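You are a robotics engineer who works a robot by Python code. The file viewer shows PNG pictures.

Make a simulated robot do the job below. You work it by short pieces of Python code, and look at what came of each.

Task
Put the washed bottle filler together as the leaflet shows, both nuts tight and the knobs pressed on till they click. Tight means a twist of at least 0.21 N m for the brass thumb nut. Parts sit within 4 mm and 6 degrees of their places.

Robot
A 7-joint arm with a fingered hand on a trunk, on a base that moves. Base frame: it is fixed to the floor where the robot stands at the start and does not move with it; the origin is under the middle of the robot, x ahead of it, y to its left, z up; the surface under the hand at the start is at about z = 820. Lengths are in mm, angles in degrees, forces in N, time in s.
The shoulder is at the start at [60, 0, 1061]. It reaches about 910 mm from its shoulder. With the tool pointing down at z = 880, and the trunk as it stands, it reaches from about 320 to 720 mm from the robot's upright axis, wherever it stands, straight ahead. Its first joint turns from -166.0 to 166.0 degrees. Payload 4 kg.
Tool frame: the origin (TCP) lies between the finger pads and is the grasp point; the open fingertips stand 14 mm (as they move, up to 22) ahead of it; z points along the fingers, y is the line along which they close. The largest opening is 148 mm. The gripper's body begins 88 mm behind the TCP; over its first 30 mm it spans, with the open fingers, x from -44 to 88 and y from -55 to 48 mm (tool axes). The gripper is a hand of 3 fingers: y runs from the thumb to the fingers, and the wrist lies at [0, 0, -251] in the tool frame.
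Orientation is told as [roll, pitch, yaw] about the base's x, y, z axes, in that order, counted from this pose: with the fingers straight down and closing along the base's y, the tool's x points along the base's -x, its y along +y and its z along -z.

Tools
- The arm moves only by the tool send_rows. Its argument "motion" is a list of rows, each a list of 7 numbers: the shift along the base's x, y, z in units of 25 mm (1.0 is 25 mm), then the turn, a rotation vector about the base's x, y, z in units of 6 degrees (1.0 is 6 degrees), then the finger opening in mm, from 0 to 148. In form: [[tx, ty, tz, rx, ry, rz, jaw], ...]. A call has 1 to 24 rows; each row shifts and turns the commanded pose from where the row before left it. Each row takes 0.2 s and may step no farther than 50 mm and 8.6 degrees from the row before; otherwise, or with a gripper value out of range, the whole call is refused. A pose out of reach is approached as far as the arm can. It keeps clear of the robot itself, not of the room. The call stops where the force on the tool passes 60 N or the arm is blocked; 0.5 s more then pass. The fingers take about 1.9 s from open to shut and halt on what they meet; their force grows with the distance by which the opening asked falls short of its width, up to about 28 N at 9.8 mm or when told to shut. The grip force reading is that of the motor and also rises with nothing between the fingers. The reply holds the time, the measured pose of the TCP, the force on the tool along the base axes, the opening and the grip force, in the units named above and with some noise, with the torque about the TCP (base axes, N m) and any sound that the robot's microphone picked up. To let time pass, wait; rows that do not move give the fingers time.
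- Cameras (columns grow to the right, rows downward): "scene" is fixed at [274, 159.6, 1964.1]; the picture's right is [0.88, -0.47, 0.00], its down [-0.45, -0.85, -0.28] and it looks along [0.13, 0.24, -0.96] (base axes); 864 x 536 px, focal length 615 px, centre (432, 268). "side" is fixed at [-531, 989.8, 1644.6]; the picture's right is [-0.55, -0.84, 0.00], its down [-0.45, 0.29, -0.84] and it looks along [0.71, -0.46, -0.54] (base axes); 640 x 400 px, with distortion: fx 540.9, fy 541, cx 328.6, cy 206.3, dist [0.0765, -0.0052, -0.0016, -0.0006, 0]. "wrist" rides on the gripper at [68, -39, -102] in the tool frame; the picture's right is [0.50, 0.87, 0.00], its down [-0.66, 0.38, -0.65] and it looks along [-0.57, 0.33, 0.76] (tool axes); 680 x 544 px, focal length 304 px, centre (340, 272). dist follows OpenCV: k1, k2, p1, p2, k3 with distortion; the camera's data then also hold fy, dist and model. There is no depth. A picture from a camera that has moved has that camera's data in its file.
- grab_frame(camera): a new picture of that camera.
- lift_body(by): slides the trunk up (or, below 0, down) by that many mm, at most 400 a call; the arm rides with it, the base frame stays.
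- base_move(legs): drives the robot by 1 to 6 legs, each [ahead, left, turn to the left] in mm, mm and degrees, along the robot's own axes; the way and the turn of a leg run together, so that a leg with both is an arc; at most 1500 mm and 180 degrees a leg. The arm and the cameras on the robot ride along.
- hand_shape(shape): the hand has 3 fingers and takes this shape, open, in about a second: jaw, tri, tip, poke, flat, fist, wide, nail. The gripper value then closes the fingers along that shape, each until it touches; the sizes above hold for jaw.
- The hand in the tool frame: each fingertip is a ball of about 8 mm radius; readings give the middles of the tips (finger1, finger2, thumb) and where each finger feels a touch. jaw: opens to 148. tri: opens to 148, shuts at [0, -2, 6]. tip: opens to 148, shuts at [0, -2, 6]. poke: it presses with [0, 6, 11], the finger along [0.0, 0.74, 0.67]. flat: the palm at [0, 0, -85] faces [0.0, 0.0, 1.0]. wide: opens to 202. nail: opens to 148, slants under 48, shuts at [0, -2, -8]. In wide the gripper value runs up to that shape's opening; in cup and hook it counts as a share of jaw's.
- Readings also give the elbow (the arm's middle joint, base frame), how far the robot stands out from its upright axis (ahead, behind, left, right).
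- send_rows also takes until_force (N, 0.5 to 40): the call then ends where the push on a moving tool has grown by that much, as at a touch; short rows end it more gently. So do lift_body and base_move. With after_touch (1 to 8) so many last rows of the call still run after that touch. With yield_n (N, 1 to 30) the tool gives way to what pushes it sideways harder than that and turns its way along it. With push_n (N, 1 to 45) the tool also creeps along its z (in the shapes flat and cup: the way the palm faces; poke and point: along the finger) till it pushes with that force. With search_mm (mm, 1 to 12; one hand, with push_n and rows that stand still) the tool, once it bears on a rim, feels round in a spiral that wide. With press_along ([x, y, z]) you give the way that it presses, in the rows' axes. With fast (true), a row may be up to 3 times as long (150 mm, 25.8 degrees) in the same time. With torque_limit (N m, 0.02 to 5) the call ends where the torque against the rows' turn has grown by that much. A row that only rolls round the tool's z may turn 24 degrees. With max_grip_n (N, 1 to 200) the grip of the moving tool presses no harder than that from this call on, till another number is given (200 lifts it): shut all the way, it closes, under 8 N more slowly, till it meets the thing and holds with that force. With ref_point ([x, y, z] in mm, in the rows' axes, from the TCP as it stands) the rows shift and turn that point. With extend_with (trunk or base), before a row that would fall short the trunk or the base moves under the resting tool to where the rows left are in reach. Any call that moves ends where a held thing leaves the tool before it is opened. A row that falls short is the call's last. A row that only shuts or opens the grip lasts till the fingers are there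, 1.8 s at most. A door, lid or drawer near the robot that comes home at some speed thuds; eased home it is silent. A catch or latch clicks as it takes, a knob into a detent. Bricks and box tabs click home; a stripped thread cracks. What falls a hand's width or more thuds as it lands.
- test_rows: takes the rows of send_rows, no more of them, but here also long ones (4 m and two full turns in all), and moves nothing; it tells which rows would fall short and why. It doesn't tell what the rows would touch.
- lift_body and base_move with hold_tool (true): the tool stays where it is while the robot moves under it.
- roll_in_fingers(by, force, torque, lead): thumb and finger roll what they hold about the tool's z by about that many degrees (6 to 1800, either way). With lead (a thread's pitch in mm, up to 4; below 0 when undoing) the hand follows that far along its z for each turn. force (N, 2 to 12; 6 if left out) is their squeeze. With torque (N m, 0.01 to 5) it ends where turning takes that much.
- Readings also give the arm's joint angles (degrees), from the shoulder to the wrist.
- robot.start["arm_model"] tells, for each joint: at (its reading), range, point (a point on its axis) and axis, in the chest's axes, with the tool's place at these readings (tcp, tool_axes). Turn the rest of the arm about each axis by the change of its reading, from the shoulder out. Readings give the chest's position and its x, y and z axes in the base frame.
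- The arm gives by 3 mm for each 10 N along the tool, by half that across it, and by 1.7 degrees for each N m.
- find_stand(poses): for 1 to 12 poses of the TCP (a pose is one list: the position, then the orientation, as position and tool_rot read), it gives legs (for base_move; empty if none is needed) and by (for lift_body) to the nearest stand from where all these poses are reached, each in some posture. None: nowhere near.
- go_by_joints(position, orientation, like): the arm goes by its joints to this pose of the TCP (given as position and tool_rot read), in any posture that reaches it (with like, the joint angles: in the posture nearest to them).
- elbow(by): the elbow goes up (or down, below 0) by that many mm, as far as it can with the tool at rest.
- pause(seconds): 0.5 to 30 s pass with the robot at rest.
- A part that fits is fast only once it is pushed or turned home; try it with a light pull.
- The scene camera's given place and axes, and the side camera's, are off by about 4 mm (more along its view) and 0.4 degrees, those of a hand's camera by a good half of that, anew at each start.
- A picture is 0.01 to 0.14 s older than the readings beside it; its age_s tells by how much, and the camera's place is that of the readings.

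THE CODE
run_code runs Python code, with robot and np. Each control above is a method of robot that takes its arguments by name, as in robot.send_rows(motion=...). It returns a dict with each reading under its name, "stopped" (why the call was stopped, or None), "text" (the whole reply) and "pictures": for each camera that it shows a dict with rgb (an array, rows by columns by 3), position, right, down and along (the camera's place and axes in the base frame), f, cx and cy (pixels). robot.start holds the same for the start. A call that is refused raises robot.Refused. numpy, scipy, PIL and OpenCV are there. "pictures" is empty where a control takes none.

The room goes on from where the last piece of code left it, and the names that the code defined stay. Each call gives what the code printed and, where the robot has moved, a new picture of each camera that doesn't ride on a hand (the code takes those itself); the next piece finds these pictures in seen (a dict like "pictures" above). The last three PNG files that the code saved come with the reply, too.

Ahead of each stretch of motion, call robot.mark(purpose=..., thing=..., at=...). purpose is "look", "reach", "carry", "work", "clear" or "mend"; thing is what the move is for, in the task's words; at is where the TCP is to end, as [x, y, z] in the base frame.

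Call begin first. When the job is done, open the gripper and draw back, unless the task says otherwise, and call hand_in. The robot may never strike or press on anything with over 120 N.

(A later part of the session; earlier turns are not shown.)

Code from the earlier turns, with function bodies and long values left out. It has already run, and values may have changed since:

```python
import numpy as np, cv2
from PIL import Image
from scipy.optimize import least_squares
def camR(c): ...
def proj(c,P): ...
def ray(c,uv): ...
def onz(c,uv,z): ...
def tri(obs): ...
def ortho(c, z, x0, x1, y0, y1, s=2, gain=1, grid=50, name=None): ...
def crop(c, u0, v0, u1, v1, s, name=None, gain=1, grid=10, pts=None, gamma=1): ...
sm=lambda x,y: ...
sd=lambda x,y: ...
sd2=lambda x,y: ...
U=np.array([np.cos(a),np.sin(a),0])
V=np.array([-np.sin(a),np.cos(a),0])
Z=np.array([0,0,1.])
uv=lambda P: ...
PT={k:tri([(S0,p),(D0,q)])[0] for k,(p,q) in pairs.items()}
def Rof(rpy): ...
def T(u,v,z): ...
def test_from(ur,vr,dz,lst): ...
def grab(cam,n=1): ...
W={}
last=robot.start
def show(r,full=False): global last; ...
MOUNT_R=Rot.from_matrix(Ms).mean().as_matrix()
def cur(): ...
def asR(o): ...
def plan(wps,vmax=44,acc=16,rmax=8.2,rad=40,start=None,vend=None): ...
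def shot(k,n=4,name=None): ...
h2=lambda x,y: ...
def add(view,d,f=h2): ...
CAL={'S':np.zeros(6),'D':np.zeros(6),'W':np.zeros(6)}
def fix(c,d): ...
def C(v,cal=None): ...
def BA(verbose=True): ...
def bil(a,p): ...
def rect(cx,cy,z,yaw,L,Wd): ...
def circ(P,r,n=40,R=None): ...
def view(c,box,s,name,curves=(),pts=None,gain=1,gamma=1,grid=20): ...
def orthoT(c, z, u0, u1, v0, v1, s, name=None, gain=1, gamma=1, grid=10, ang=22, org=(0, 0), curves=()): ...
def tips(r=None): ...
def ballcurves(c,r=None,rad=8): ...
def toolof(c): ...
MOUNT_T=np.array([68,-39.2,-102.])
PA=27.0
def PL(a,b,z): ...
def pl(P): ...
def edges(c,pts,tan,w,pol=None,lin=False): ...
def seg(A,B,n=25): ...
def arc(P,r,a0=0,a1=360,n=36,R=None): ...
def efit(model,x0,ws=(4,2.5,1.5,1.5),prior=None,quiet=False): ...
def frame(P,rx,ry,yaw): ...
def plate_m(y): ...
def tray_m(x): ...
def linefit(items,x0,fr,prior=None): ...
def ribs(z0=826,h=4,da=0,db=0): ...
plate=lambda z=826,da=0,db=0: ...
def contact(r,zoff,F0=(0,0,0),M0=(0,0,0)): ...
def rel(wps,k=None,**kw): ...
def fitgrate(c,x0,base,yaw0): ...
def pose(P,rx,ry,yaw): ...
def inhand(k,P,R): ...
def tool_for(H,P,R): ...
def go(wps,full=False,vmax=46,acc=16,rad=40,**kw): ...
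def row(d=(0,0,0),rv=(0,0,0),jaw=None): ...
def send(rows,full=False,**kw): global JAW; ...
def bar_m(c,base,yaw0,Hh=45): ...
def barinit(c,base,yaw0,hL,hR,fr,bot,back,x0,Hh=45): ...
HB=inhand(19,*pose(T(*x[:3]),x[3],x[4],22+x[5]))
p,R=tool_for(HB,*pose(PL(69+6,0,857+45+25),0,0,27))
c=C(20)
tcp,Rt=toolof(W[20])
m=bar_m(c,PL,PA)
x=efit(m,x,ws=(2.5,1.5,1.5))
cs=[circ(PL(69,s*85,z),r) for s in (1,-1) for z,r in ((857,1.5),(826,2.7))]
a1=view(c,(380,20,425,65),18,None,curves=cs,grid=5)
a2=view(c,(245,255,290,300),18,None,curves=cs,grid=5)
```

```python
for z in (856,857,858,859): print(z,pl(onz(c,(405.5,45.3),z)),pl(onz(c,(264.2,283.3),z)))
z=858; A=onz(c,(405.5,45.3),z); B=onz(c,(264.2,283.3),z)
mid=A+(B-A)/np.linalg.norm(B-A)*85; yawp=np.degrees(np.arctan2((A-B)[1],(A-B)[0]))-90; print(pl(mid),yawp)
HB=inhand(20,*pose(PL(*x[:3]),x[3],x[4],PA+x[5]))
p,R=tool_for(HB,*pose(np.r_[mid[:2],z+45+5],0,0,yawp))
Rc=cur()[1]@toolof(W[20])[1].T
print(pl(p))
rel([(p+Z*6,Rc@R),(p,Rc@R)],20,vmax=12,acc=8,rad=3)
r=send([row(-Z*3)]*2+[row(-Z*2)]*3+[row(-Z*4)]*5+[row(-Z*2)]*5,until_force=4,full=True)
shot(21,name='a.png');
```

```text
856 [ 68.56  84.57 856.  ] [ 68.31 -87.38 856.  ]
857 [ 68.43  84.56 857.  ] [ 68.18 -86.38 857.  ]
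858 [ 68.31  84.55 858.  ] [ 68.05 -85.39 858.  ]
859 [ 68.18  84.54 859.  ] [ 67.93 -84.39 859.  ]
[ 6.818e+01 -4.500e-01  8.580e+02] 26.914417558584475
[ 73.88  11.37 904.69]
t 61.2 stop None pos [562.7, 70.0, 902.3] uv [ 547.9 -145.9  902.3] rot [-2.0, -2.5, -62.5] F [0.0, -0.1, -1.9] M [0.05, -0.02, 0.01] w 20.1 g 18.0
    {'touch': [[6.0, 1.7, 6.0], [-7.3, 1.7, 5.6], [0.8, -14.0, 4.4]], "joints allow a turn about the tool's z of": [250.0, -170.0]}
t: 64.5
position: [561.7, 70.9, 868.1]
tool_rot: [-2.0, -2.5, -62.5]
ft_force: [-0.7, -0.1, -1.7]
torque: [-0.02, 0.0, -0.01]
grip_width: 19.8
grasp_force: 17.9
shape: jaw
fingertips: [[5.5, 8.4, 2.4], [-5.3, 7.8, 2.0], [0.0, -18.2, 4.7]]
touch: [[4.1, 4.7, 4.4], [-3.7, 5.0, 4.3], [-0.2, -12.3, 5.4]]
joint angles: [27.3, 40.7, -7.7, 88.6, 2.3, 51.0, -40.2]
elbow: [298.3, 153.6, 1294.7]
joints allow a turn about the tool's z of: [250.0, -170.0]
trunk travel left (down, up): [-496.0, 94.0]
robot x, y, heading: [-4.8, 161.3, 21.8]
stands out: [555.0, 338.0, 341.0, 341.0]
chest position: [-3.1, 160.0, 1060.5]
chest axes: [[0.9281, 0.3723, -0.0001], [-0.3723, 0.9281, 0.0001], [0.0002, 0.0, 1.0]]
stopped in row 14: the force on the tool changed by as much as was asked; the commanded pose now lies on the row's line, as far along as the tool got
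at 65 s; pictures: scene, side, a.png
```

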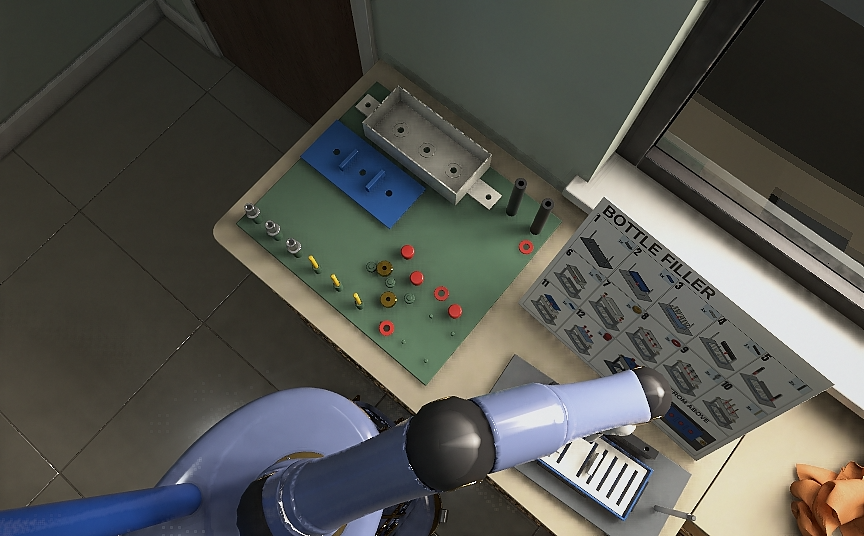

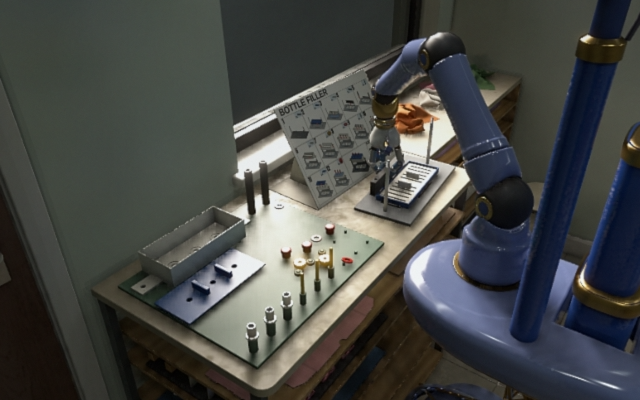

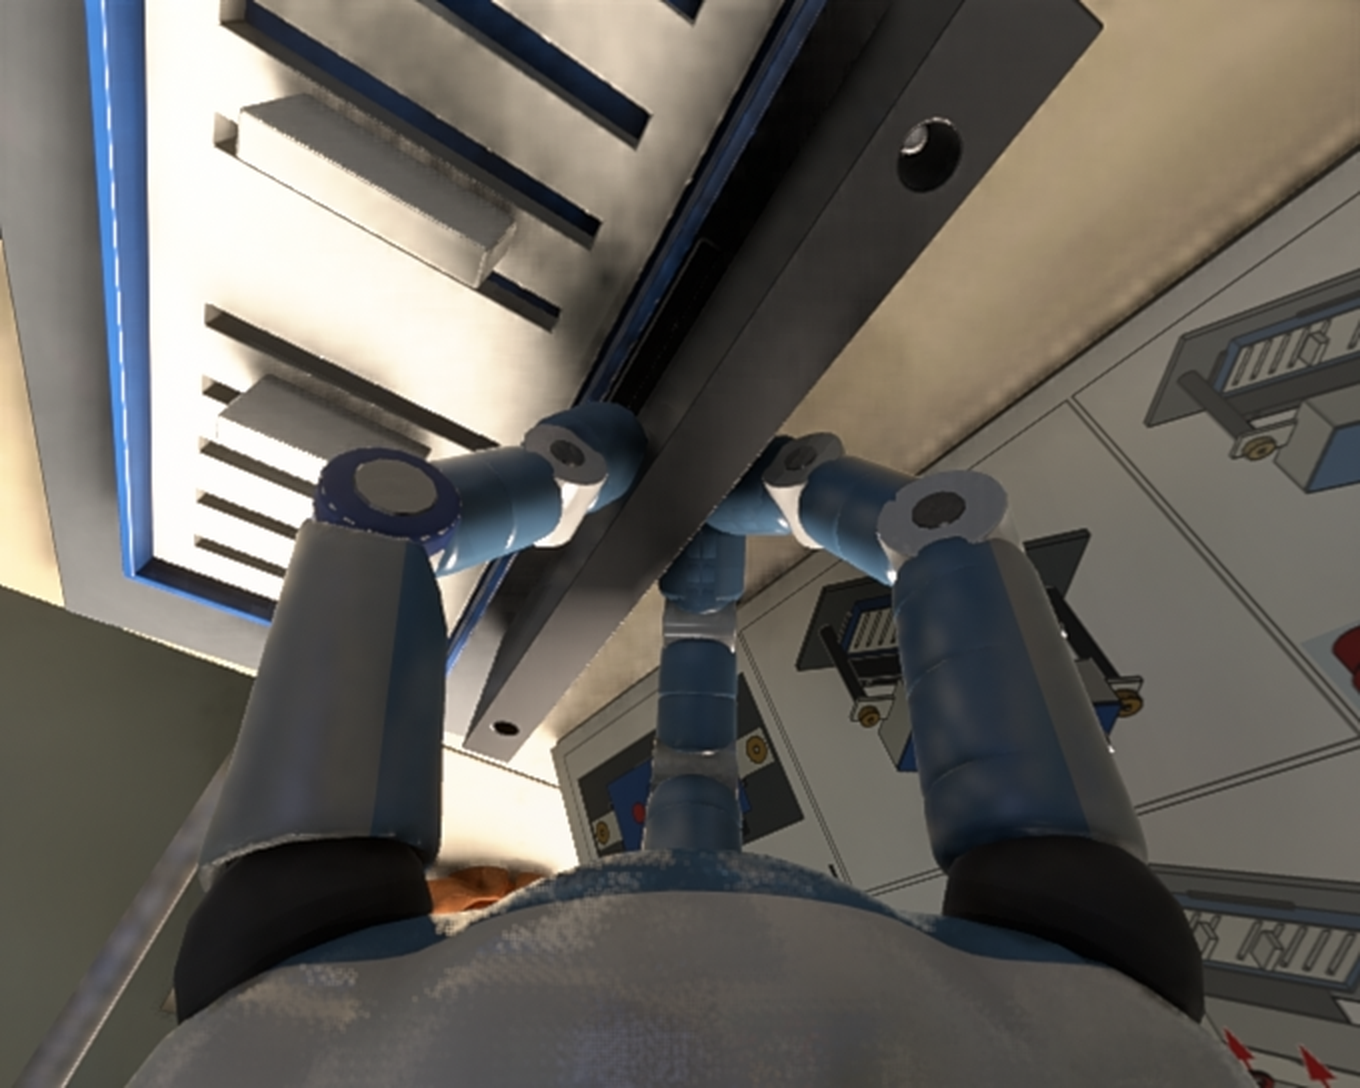

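```python
for n,(a_,b_) in {'TL':((510+375/4,190+28/4),sd2(88,351)),'TR':((510+1297/4,190+778/4),sd2(622,118)),'BR':((510+745/4,190+1083/4),sd2(825,632)),'BL':((510+33/4,190+452/4),sd2(352,952)),'sill':((564.5,189),sd(722,128))}.items():
    P,e=tri([(C('S'),a_),(C('D'),b_)]); PT['leaf'+n]=P; print(n,uv(P),pl(P),e)
print(tri([(C(1),h2(627,568)),(C(2),h2(475,445)),(C(3),h2(672,500))]))
print(uv(tri([(C(1),h2(627,568)),(C(2),h2(475,445)),(C(3),h2(672,500))])[0]))
# hand profile from the side picture taken with the grate in hand
crop(C('S'),490,165,640,300,9,'a.png',gamma=0.8)
crop(C(grab('side',6)),340,40,460,215,8,'b.png',gamma=0.7)
print(last['joint angles'])
```

```text
TL [ 770.4   76.7 1084. ] [ 316.93  210.33 1084.  ] [array([ 0. , -0.1]), array([0., 0.])]
TR [ 747.9 -342.2 1078.4] [ 258.02 -204.92 1078.42] [array([-0.1,  0.4]), array([-0.2, -0.1])]
BR [ 599.6 -333.6  819.1] [ 111.07 -183.45  819.14] [array([ 0. , -0.2]), array([0.1, 0. ])]
BL [623.8  84.7 822.1] [171.56 231.12 822.15] [array([ 0. , -0.1]), array([0.1, 0. ])]
sill [851.8 156.9 883.7] [405.02 283.15 883.74] [array([ 1.2, -6.7]), array([4.3, 1.8])]
(array([544.70287944, 314.6167372 , 821.78363539]), [array([-0.8,  0. ]), array([0.9, 0.5]), array([-0.6, -0.2])])
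[622.9  87.7 821.8]
[27.3, 40.7, -7.7, 88.6, 2.3, 51.0, -40.2]
at 65 s; pictures: a.png, b.png
```

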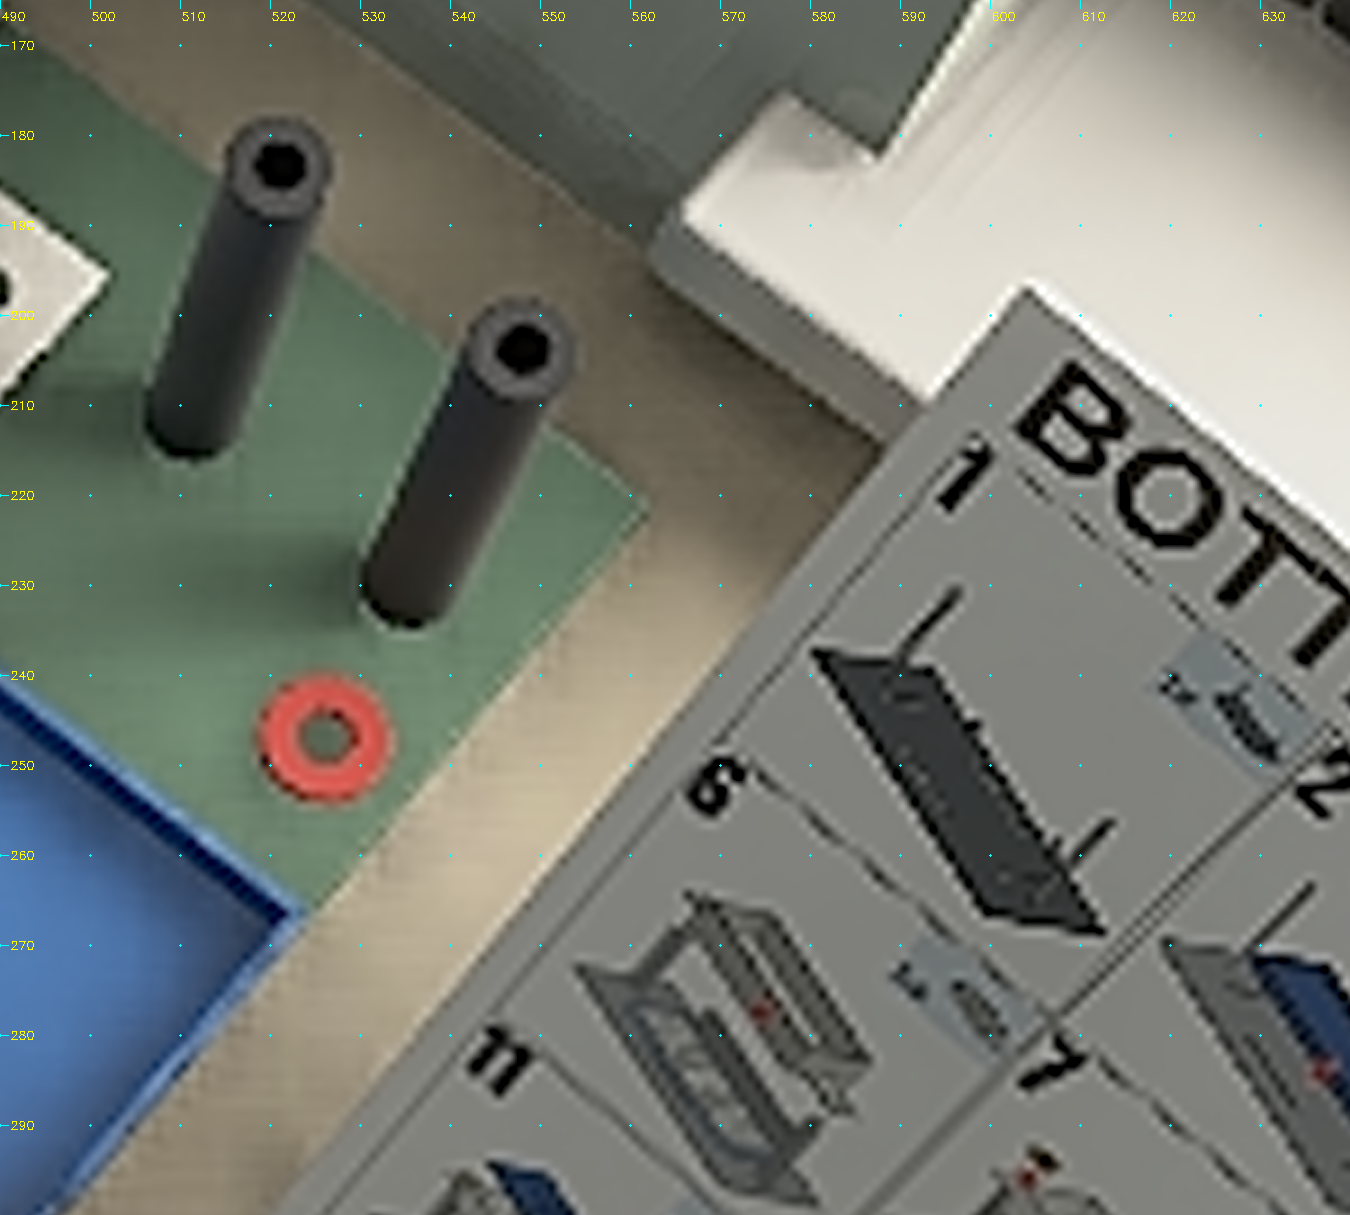

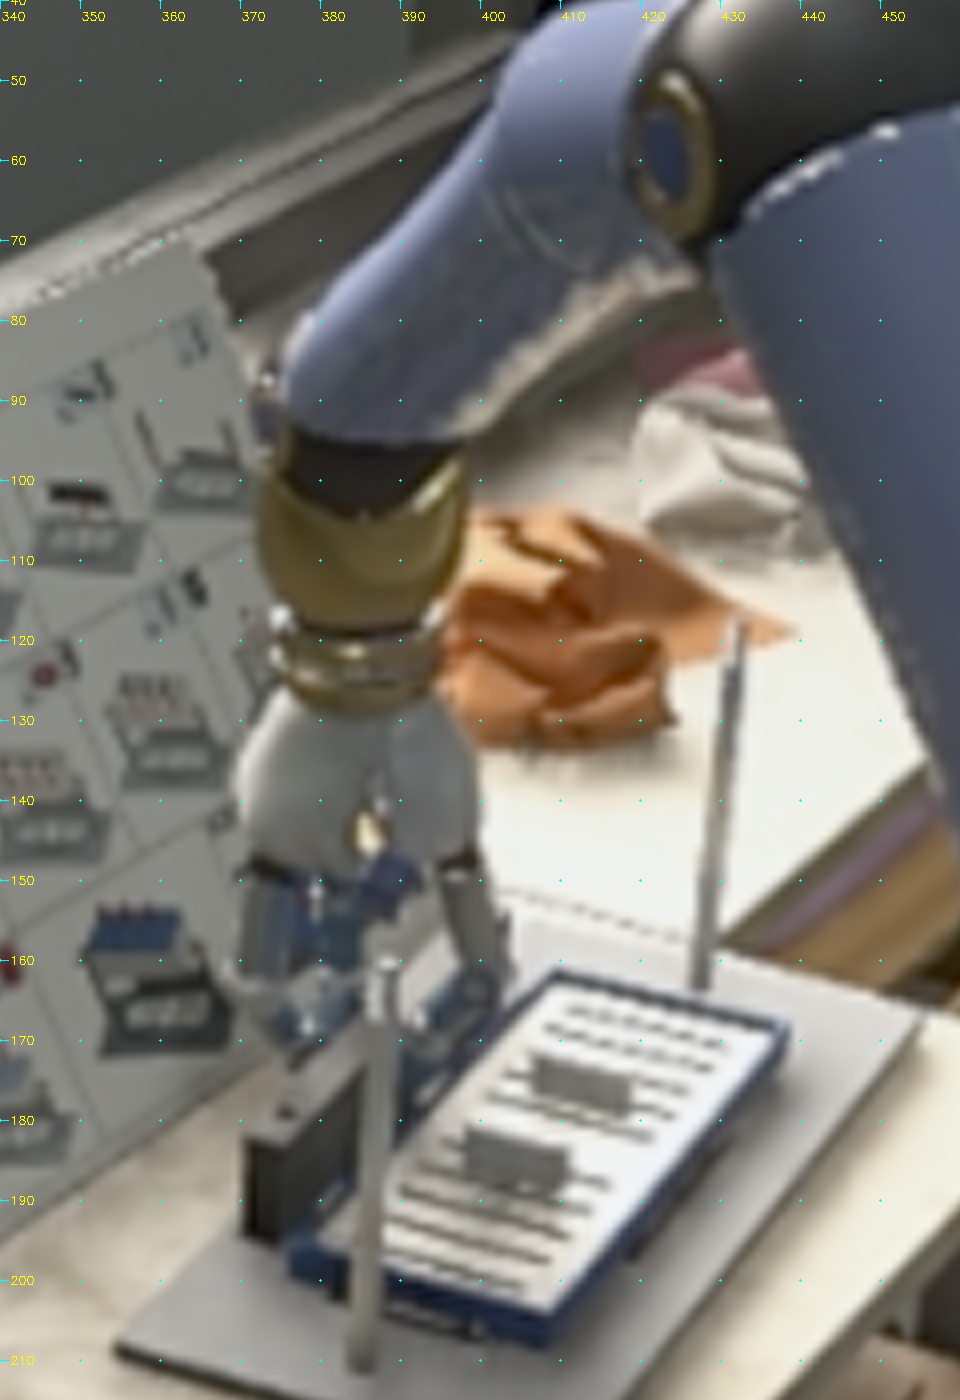

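```python
def camT():
    c=dict(W[0]); c['position']=MOUNT_T.copy(); c['right'],c['down'],c['along']=MOUNT_R; return fix(c,CAL['W'])
ct=camT()
def thumb_pt(p,xo):
    d=ray(ct,h2(*p)); P=ct['position']+d*(xo-ct['position'][0])/d[0]; return np.round([-P[1],P[2]],1)
for n,dip,pip,outer,inner in [('148',(256,318),(228,466),(128,480),(318,478)),('50',(498,424),(312,472),(221,485),(388,495)),('32',(550,449),(366,483),(282,497),(438,505)),('20',(566,450),(392,487),(311,500),(459,510)),('10',(586,460),(420,492),(340,503),(483,518))]:
    print(n,'DIP',thumb_pt(dip,9),'PIP',thumb_pt(pip,11.5),'outer',thumb_pt(outer,10),'inner',thumb_pt(inner,10))
```

```text
148 DIP [ 77.9 -13.3] PIP [ 65.1 -46.1] outer [ 71.5 -51.5] inner [ 57.7 -41.1]
50 DIP [ 41.4 -12.2] PIP [ 58.1 -42.1] outer [ 64.9 -47.7] inner [ 49.9 -39.4]
32 DIP [ 32.  -12.5] PIP [ 52.6 -40.4] outer [ 59.4 -46.2] inner [ 44.  -37.6]
20 DIP [ 29.3 -10.7] PIP [ 49.8 -39.3] outer [ 56.8 -45. ] inner [ 41.4 -36.9]
10 DIP [ 25.5 -10.9] PIP [ 46.6 -38.2] outer [ 54.  -43.8] inner [ 38.1 -36.6]
at 65 s; pictures: none, as the robot has not moved
```

```python
p,_=cur()
robot.mark(purpose='clear',thing='back bar',at=list(p+Z*88))
send([row(jaw=44)])
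r=robot.lift_body(by=88); show(r,True)
robot.mark(purpose='reach',thing='spacer tube',at=list(T(763,208.4,941)))
p,_=cur()
go([(PL(70,30,1035),-66,46),(T(600,200,1030),-68,46),(T(755,208.4,995),-68,46)],rad=[50,70],full=True)
shot(22,name='a.png');
```

```text
t 66.0 stop None pos [560.8, 69.3, 867.1] uv [ 545.9 -145.8  867.1] rot [-2.0, -2.5, -62.5] F [-1.0, -0.1, 0.1] M [-0.01, 0.01, 0.06] w 44.4 g 0.1
    {'mean force': [0.17, 0.57, 0.38], "joints allow a turn about the tool's z of": [250.0, -170.0]}
t: 67.7
position: [560.2, 71.0, 953.9]
tool_rot: [-2.0, -2.5, -62.5]
ft_force: [-0.1, -0.2, -0.5]
torque: [-0.01, 0.02, -0.02]
grip_width: 44.3
grasp_force: 0.0
shape: jaw
fingertips: [[25.5, 15.9, 6.5], [-26.3, 15.1, 5.5], [0.1, -29.9, 5.8]]
joint angles: [27.2, 40.6, -8.0, 88.6, 2.5, 51.1, -40.4]
elbow: [298.9, 152.5, 1375.6]
trunk travel left (down, up): [-584.0, 6.0]
robot x, y, heading: [-4.8, 161.3, 21.8]
stands out: [555.0, 338.0, 341.0, 353.0]
chest position: [-4.2, 159.4, 1146.9]
chest axes: [[0.9281, 0.3723, 0.0], [-0.3723, 0.9281, 0.0], [0.0, 0.0, 1.0]]
t: 71.0
position: [623.1, 474.3, 996.0]
tool_rot: [-0.1, 0.0, -67.8]
ft_force: [0.0, 0.0, -0.6]
torque: [-0.01, -0.01, 0.0]
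grip_width: 45.9
grasp_force: 0.1
shape: jaw
fingertips: [[27.4, 16.2, 6.3], [-26.7, 16.0, 5.9], [0.3, -31.5, 6.8]]
joint angles: [-5.9, 63.3, -1.6, 36.5, 1.4, 80.4, 4.6]
elbow: [332.8, 327.1, 1267.1]
joints allow a turn about the tool's z of: [180.0, -190.0]
trunk travel left (down, up): [-584.0, 6.0]
robot x, y, heading: [-4.8, 161.3, 21.8]
stands out: [747.0, 338.0, 341.0, 324.0]
chest position: [-4.1, 159.4, 1146.9]
chest axes: [[0.9281, 0.3723, -0.0001], [-0.3723, 0.9281, -0.0001], [0.0001, 0.0001, 1.0]]
at 71 s; pictures: scene, side, a.png
```

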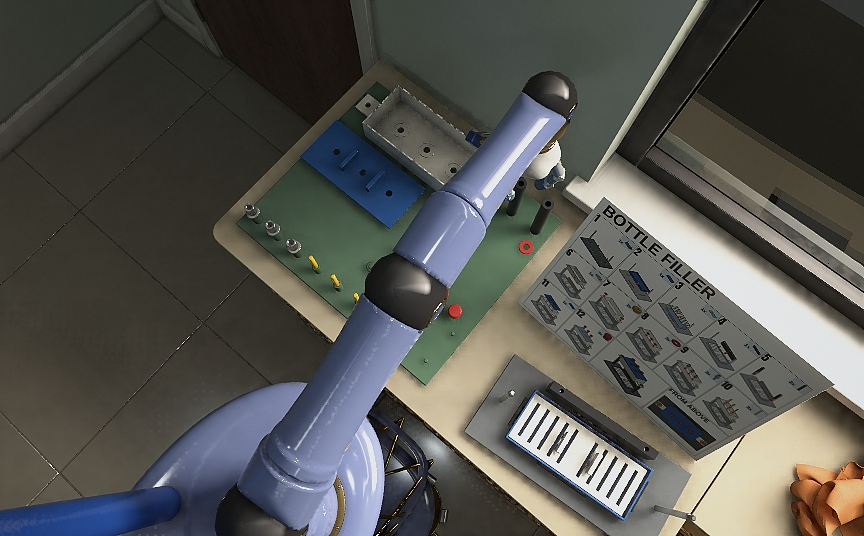

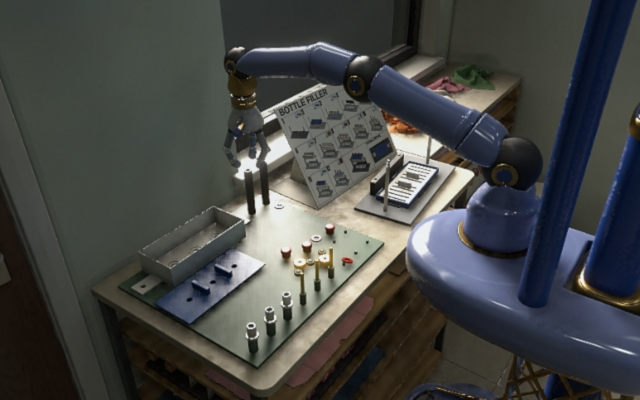

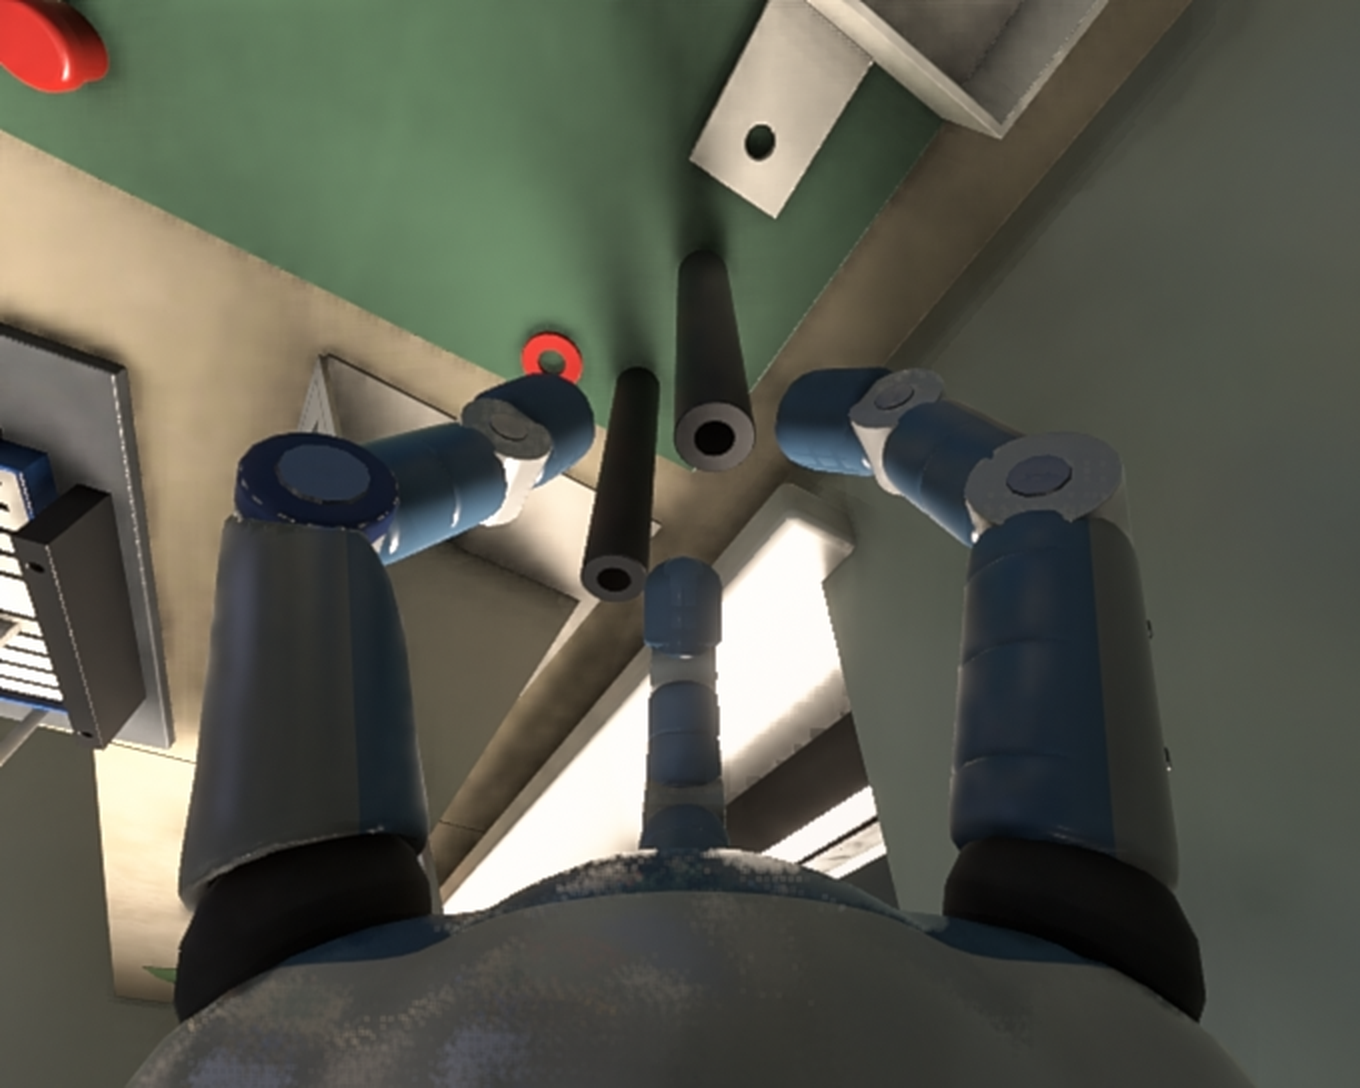

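```python
def sil(c,A,B,r,t0=0.03,t1=0.97,n=20):
    A=np.array(A,float);B=np.array(B,float); ax=(B-A)/np.linalg.norm(B-A)
    d=c['position']-A; d=d-ax*(d@ax); D=np.linalg.norm(d); e1=d/D; e2=np.cross(ax,e1)
    co=r/D; si=np.sqrt(1-co*co); out=[]
    for s in (1,-1):
        o=r*(co*e1+s*si*e2); out.append((c,seg(A+(B-A)*t0+o,A+(B-A)*t1+o,n)))
    return out
def neararc(c,P,r,half=70,R=None,n=16,far=False):
    R=np.eye(3) if R is None else R
    d=R.T@(c['position']-P); a=np.degrees(np.arctan2(d[1],d[0]))+(180 if far else 0)
    return (c,arc(P,r,a-half,a+half,n,R))
c=C(22); tcp,Rt=toolof(W[22]); print(uv(tcp))
cs=[]
for p0 in (h2(714,437),h2(614,578)):
    P=onz(c,p0,956); print(uv(P))
    def m(x):
        A=T(x[0],x[1],x[2]); B=T(x[0],x[1],824.5)
        return [(c,arc(A,x[3])),(c,arc(A,x[4]))]+sil(c,A,B,x[3])+[neararc(c,B,x[3])]
    x=efit(m,[P@U,P@V,956,10.5,5.5]); cs+=[q[1][0] for q in m(x)]
view(c,(270,110,400,320),6,'a.png',curves=cs,gamma=0.6)
```

```text
[754.4 207.9 997.4]
[764.4 206.9 956. ]
fit [763.45 208.36 959.81  10.75   5.34] inl 109/128 med 0.16
[764.3 145.6 956. ]
fit [763.38 148.14 959.63  10.68   5.32] inl 117/128 med 0.11
at 71 s; pictures: a.png
```

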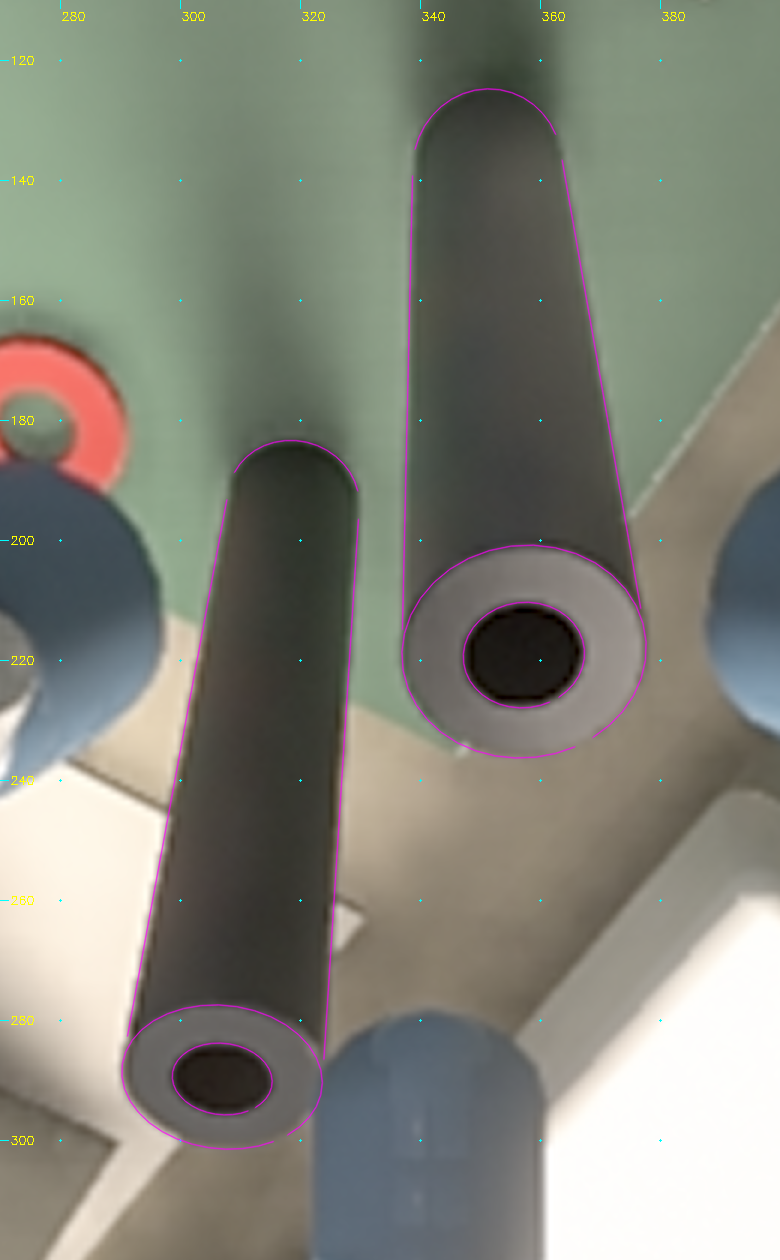

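```python
rel([(T(763.4,208.3,980),-68,42),(T(763.4,208.3,946),-68,38)],22,vmax=20,acc=9,rad=8)
shot(23,name='a.png'); c=C(23); tcp=toolof(W[23])[0]; print(uv(tcp))
P=onz(c,(341,300),959.7)
def m(x):
    A=T(x[0],x[1],x[2]); B=T(x[0],x[1],824.5)
    return [(c,arc(A,10.75)),(c,arc(A,5.35))]+sil(c,A,B,10.75,0.3)+[neararc(c,B,10.75)]
x=efit(m,[763.4,208.3,959.7],ws=(6,4,2,1.5)); print('off',(T(*x)-tcp)@U,(T(*x)-tcp)@V)
view(c,(250,110,430,350),5,'b.png',curves=[q[1][0] for q in m(x)]+ballcurves(c),gamma=0.6)
```

```text
t 72.5 stop None pos [630.9, 478.9, 945.4] uv [764.4 207.7 945.4] rot [-0.1, 0.1, -68.3] F [-0.2, -0.5, 0.3] M [-0.01, 0.02, 0.03] w 38.5 g 0.0
    {"joints allow a turn about the tool's z of": [170.0, -180.0]}
[763.3 208.3 945.5]
fit [762.24 209.38 959.55] inl 95/128 med 0.21
off -1.0903274960301728 1.0282861646623327
at 72 s; pictures: scene, side, a.png, b.png
```

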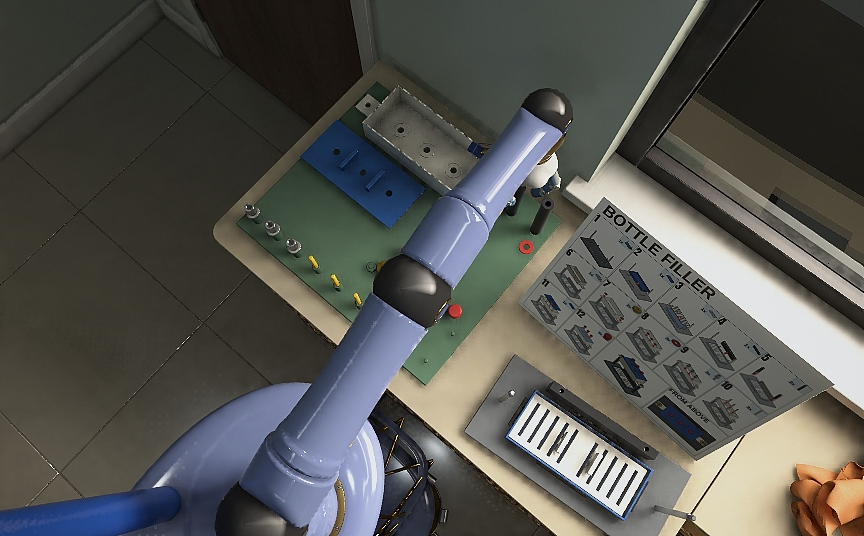

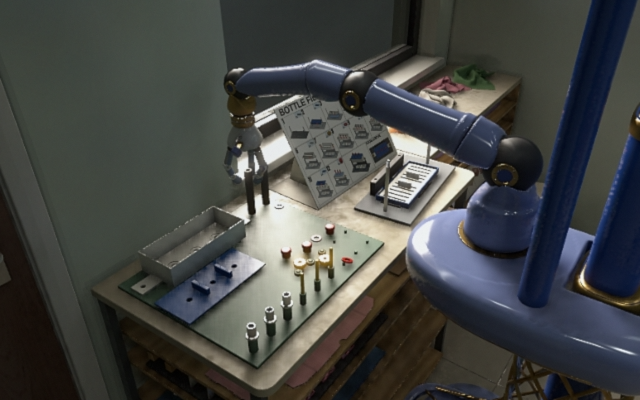

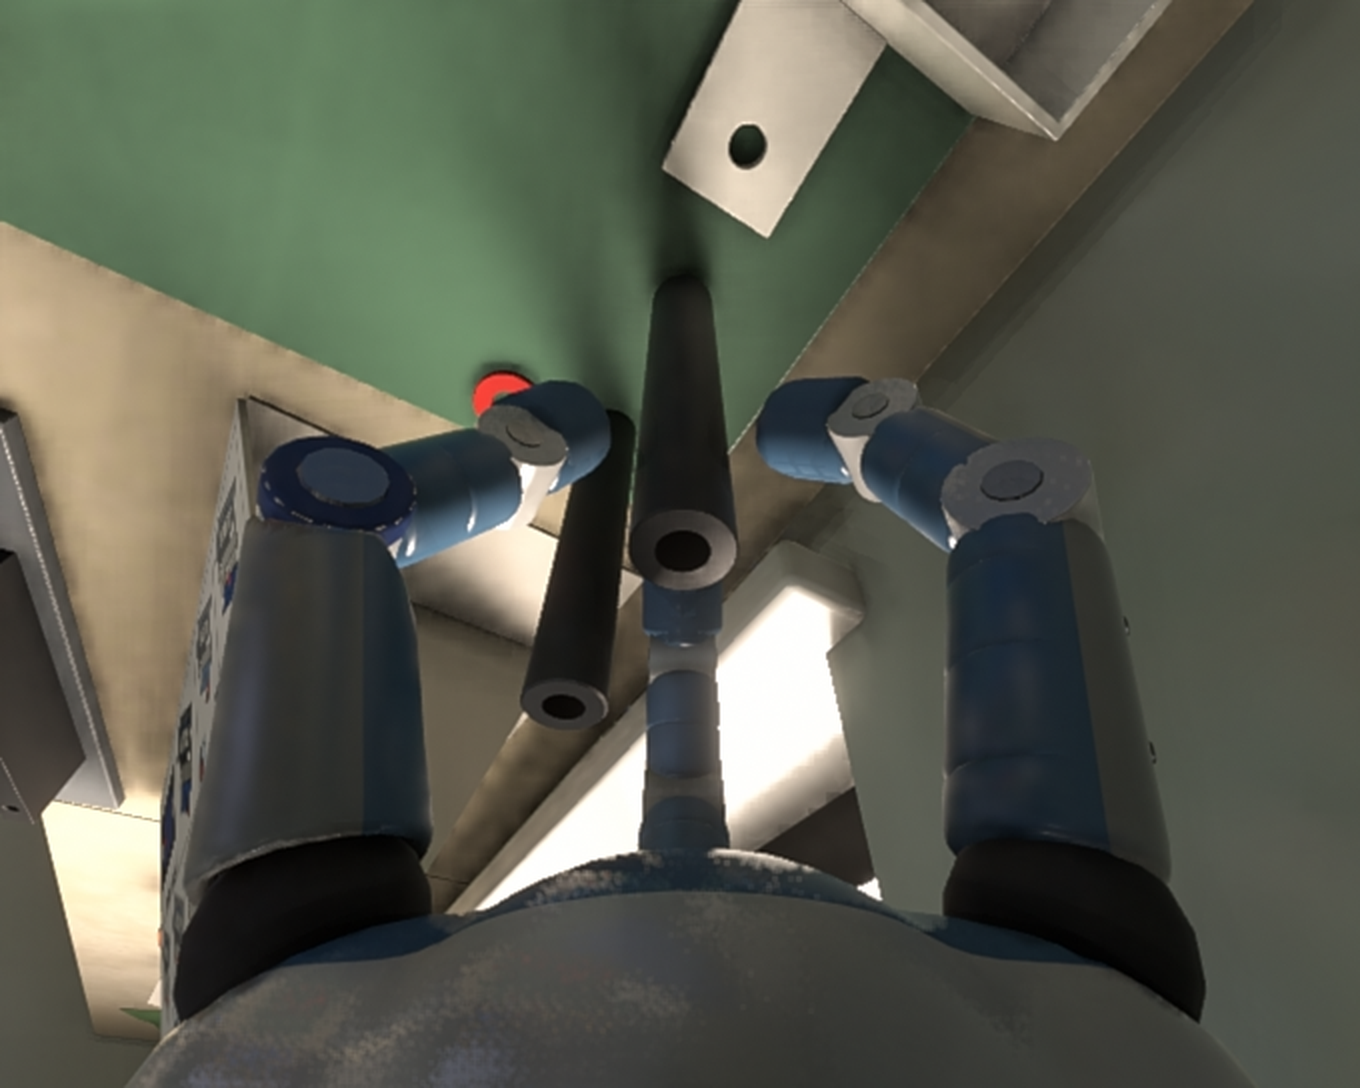

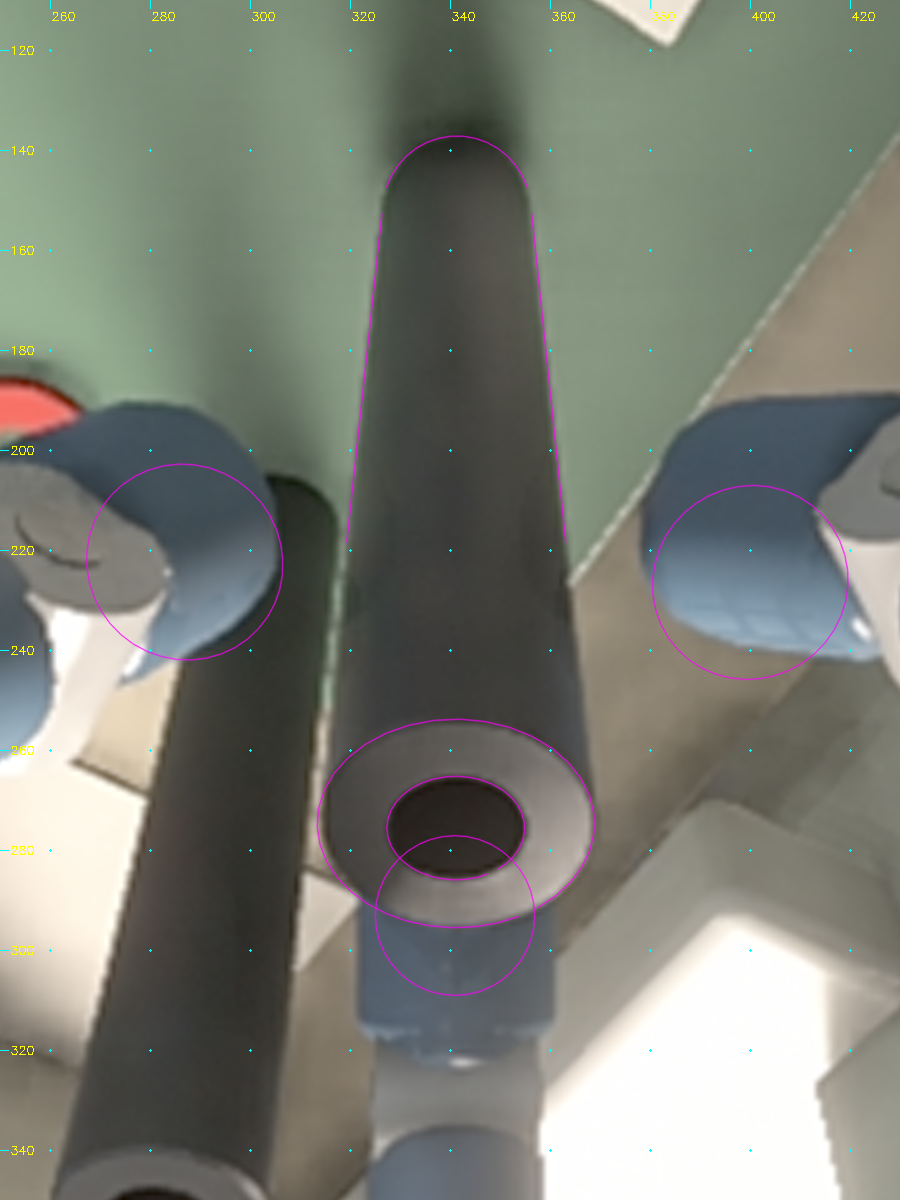

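```python
r=send([row(jaw=8),row()],max_grip_n=14,full=True)
shot(24)
robot.mark(purpose='carry',thing='spacer tube',at=list(PL(0,160,950)))
p,_=cur(); go([(p+Z*45,None)],vmax=20,acc=8,full=True)
shot(25,name='a.png')
def tube_m(c,L=135.,t0=0.3):
    def m(x):
        A=np.array(x[:3]); R=pose(0,x[3],x[4],0)[1]; B=A-R[:,2]*L
        return [(c,arc(A,10.75,R=R)),(c,arc(A,5.35,R=R))]+sil(c,A,B,10.75,t0)+[neararc(c,B,10.75,R=R)]
    return m
for k in (24,25):
    c=C(k); tcp,Rt=toolof(W[k]); m=tube_m(c); x=efit(m,[*(tcp+Z*14),0,0],ws=(6,4,2,1.5))
    HT=inhand(k,*pose(x[:3],x[3],x[4],0)); print(k,HT[0].round(2),(HT[0]-HT[1][:,2]*135).round(2))
view(c,(250,110,430,350),5,'b.png',curves=[q[1][0] for q in m(x)]+ballcurves(c),gamma=0.6)
```

```text
t: 73.6
position: [631.0, 478.9, 945.3]
tool_rot: [-0.1, 0.1, -68.3]
ft_force: [0.0, 0.2, 0.7]
mean force: [-0.1, 0.03, -0.02]
torque: [-0.01, -0.04, 0.01]
grip_width: 20.4
grasp_force: 9.9
shape: jaw
fingertips: [[14.1, 7.9, 5.4], [-14.8, 7.0, 4.8], [-0.2, -16.2, 4.9]]
touch: [[9.5, 5.6, 5.1], [-10.7, 3.8, 4.5], [1.2, -9.6, 4.5]]
joint angles: [-5.8, 69.2, -1.6, 33.7, 1.5, 77.2, 5.0]
elbow: [342.6, 332.0, 1232.9]
joints allow a turn about the tool's z of: [170.0, -180.0]
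trunk travel left (down, up): [-584.0, 6.0]
robot x, y, heading: [-4.8, 161.3, 21.8]
stands out: [757.0, 338.0, 341.0, 324.0]
chest position: [-4.0, 159.5, 1146.9]
chest axes: [[0.9281, 0.3723, -0.0002], [-0.3723, 0.9281, -0.0001], [0.0002, 0.0002, 1.0]]
t: 74.9
position: [630.5, 478.7, 990.0]
tool_rot: [0.0, 0.1, -68.3]
ft_force: [1.2, 0.5, -0.9]
torque: [0.0, -0.02, 0.01]
grip_width: 20.3
grasp_force: 9.7
shape: jaw
fingertips: [[15.5, 7.4, 4.6], [-13.5, 7.8, 6.1], [-0.2, -16.2, 4.9]]
touch: [[9.3, 5.8, 4.9], [-10.2, 5.5, 5.1], [1.1, -9.9, 5.1]]
joint angles: [-5.8, 67.5, -1.6, 29.3, 1.4, 83.3, 5.2]
elbow: [340.5, 332.0, 1242.5]
joints allow a turn about the tool's z of: [170.0, -180.0]
trunk travel left (down, up): [-584.0, 6.0]
robot x, y, heading: [-4.8, 161.3, 21.8]
stands out: [756.0, 338.0, 341.0, 324.0]
chest position: [-3.9, 159.5, 1146.9]
chest axes: [[0.9281, 0.3723, -0.0003], [-0.3723, 0.9281, -0.0001], [0.0003, 0.0002, 1.0]]
fit [6.3164e+02 4.7832e+02 9.5958e+02 6.8000e-01 1.5700e+00] inl 105/128 med 0.21
24 [ -1.57   1.41 -14.16] [  1.4   -0.98 120.79]
fit [6.29620e+02 4.77260e+02 1.00525e+03 4.00000e-01 1.28000e+00] inl 107/128 med 0.22
25 [ -1.2    1.21 -14.22] [  1.03  -0.96 120.74]
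at 75 s; pictures: scene, side, a.png, b.png
```

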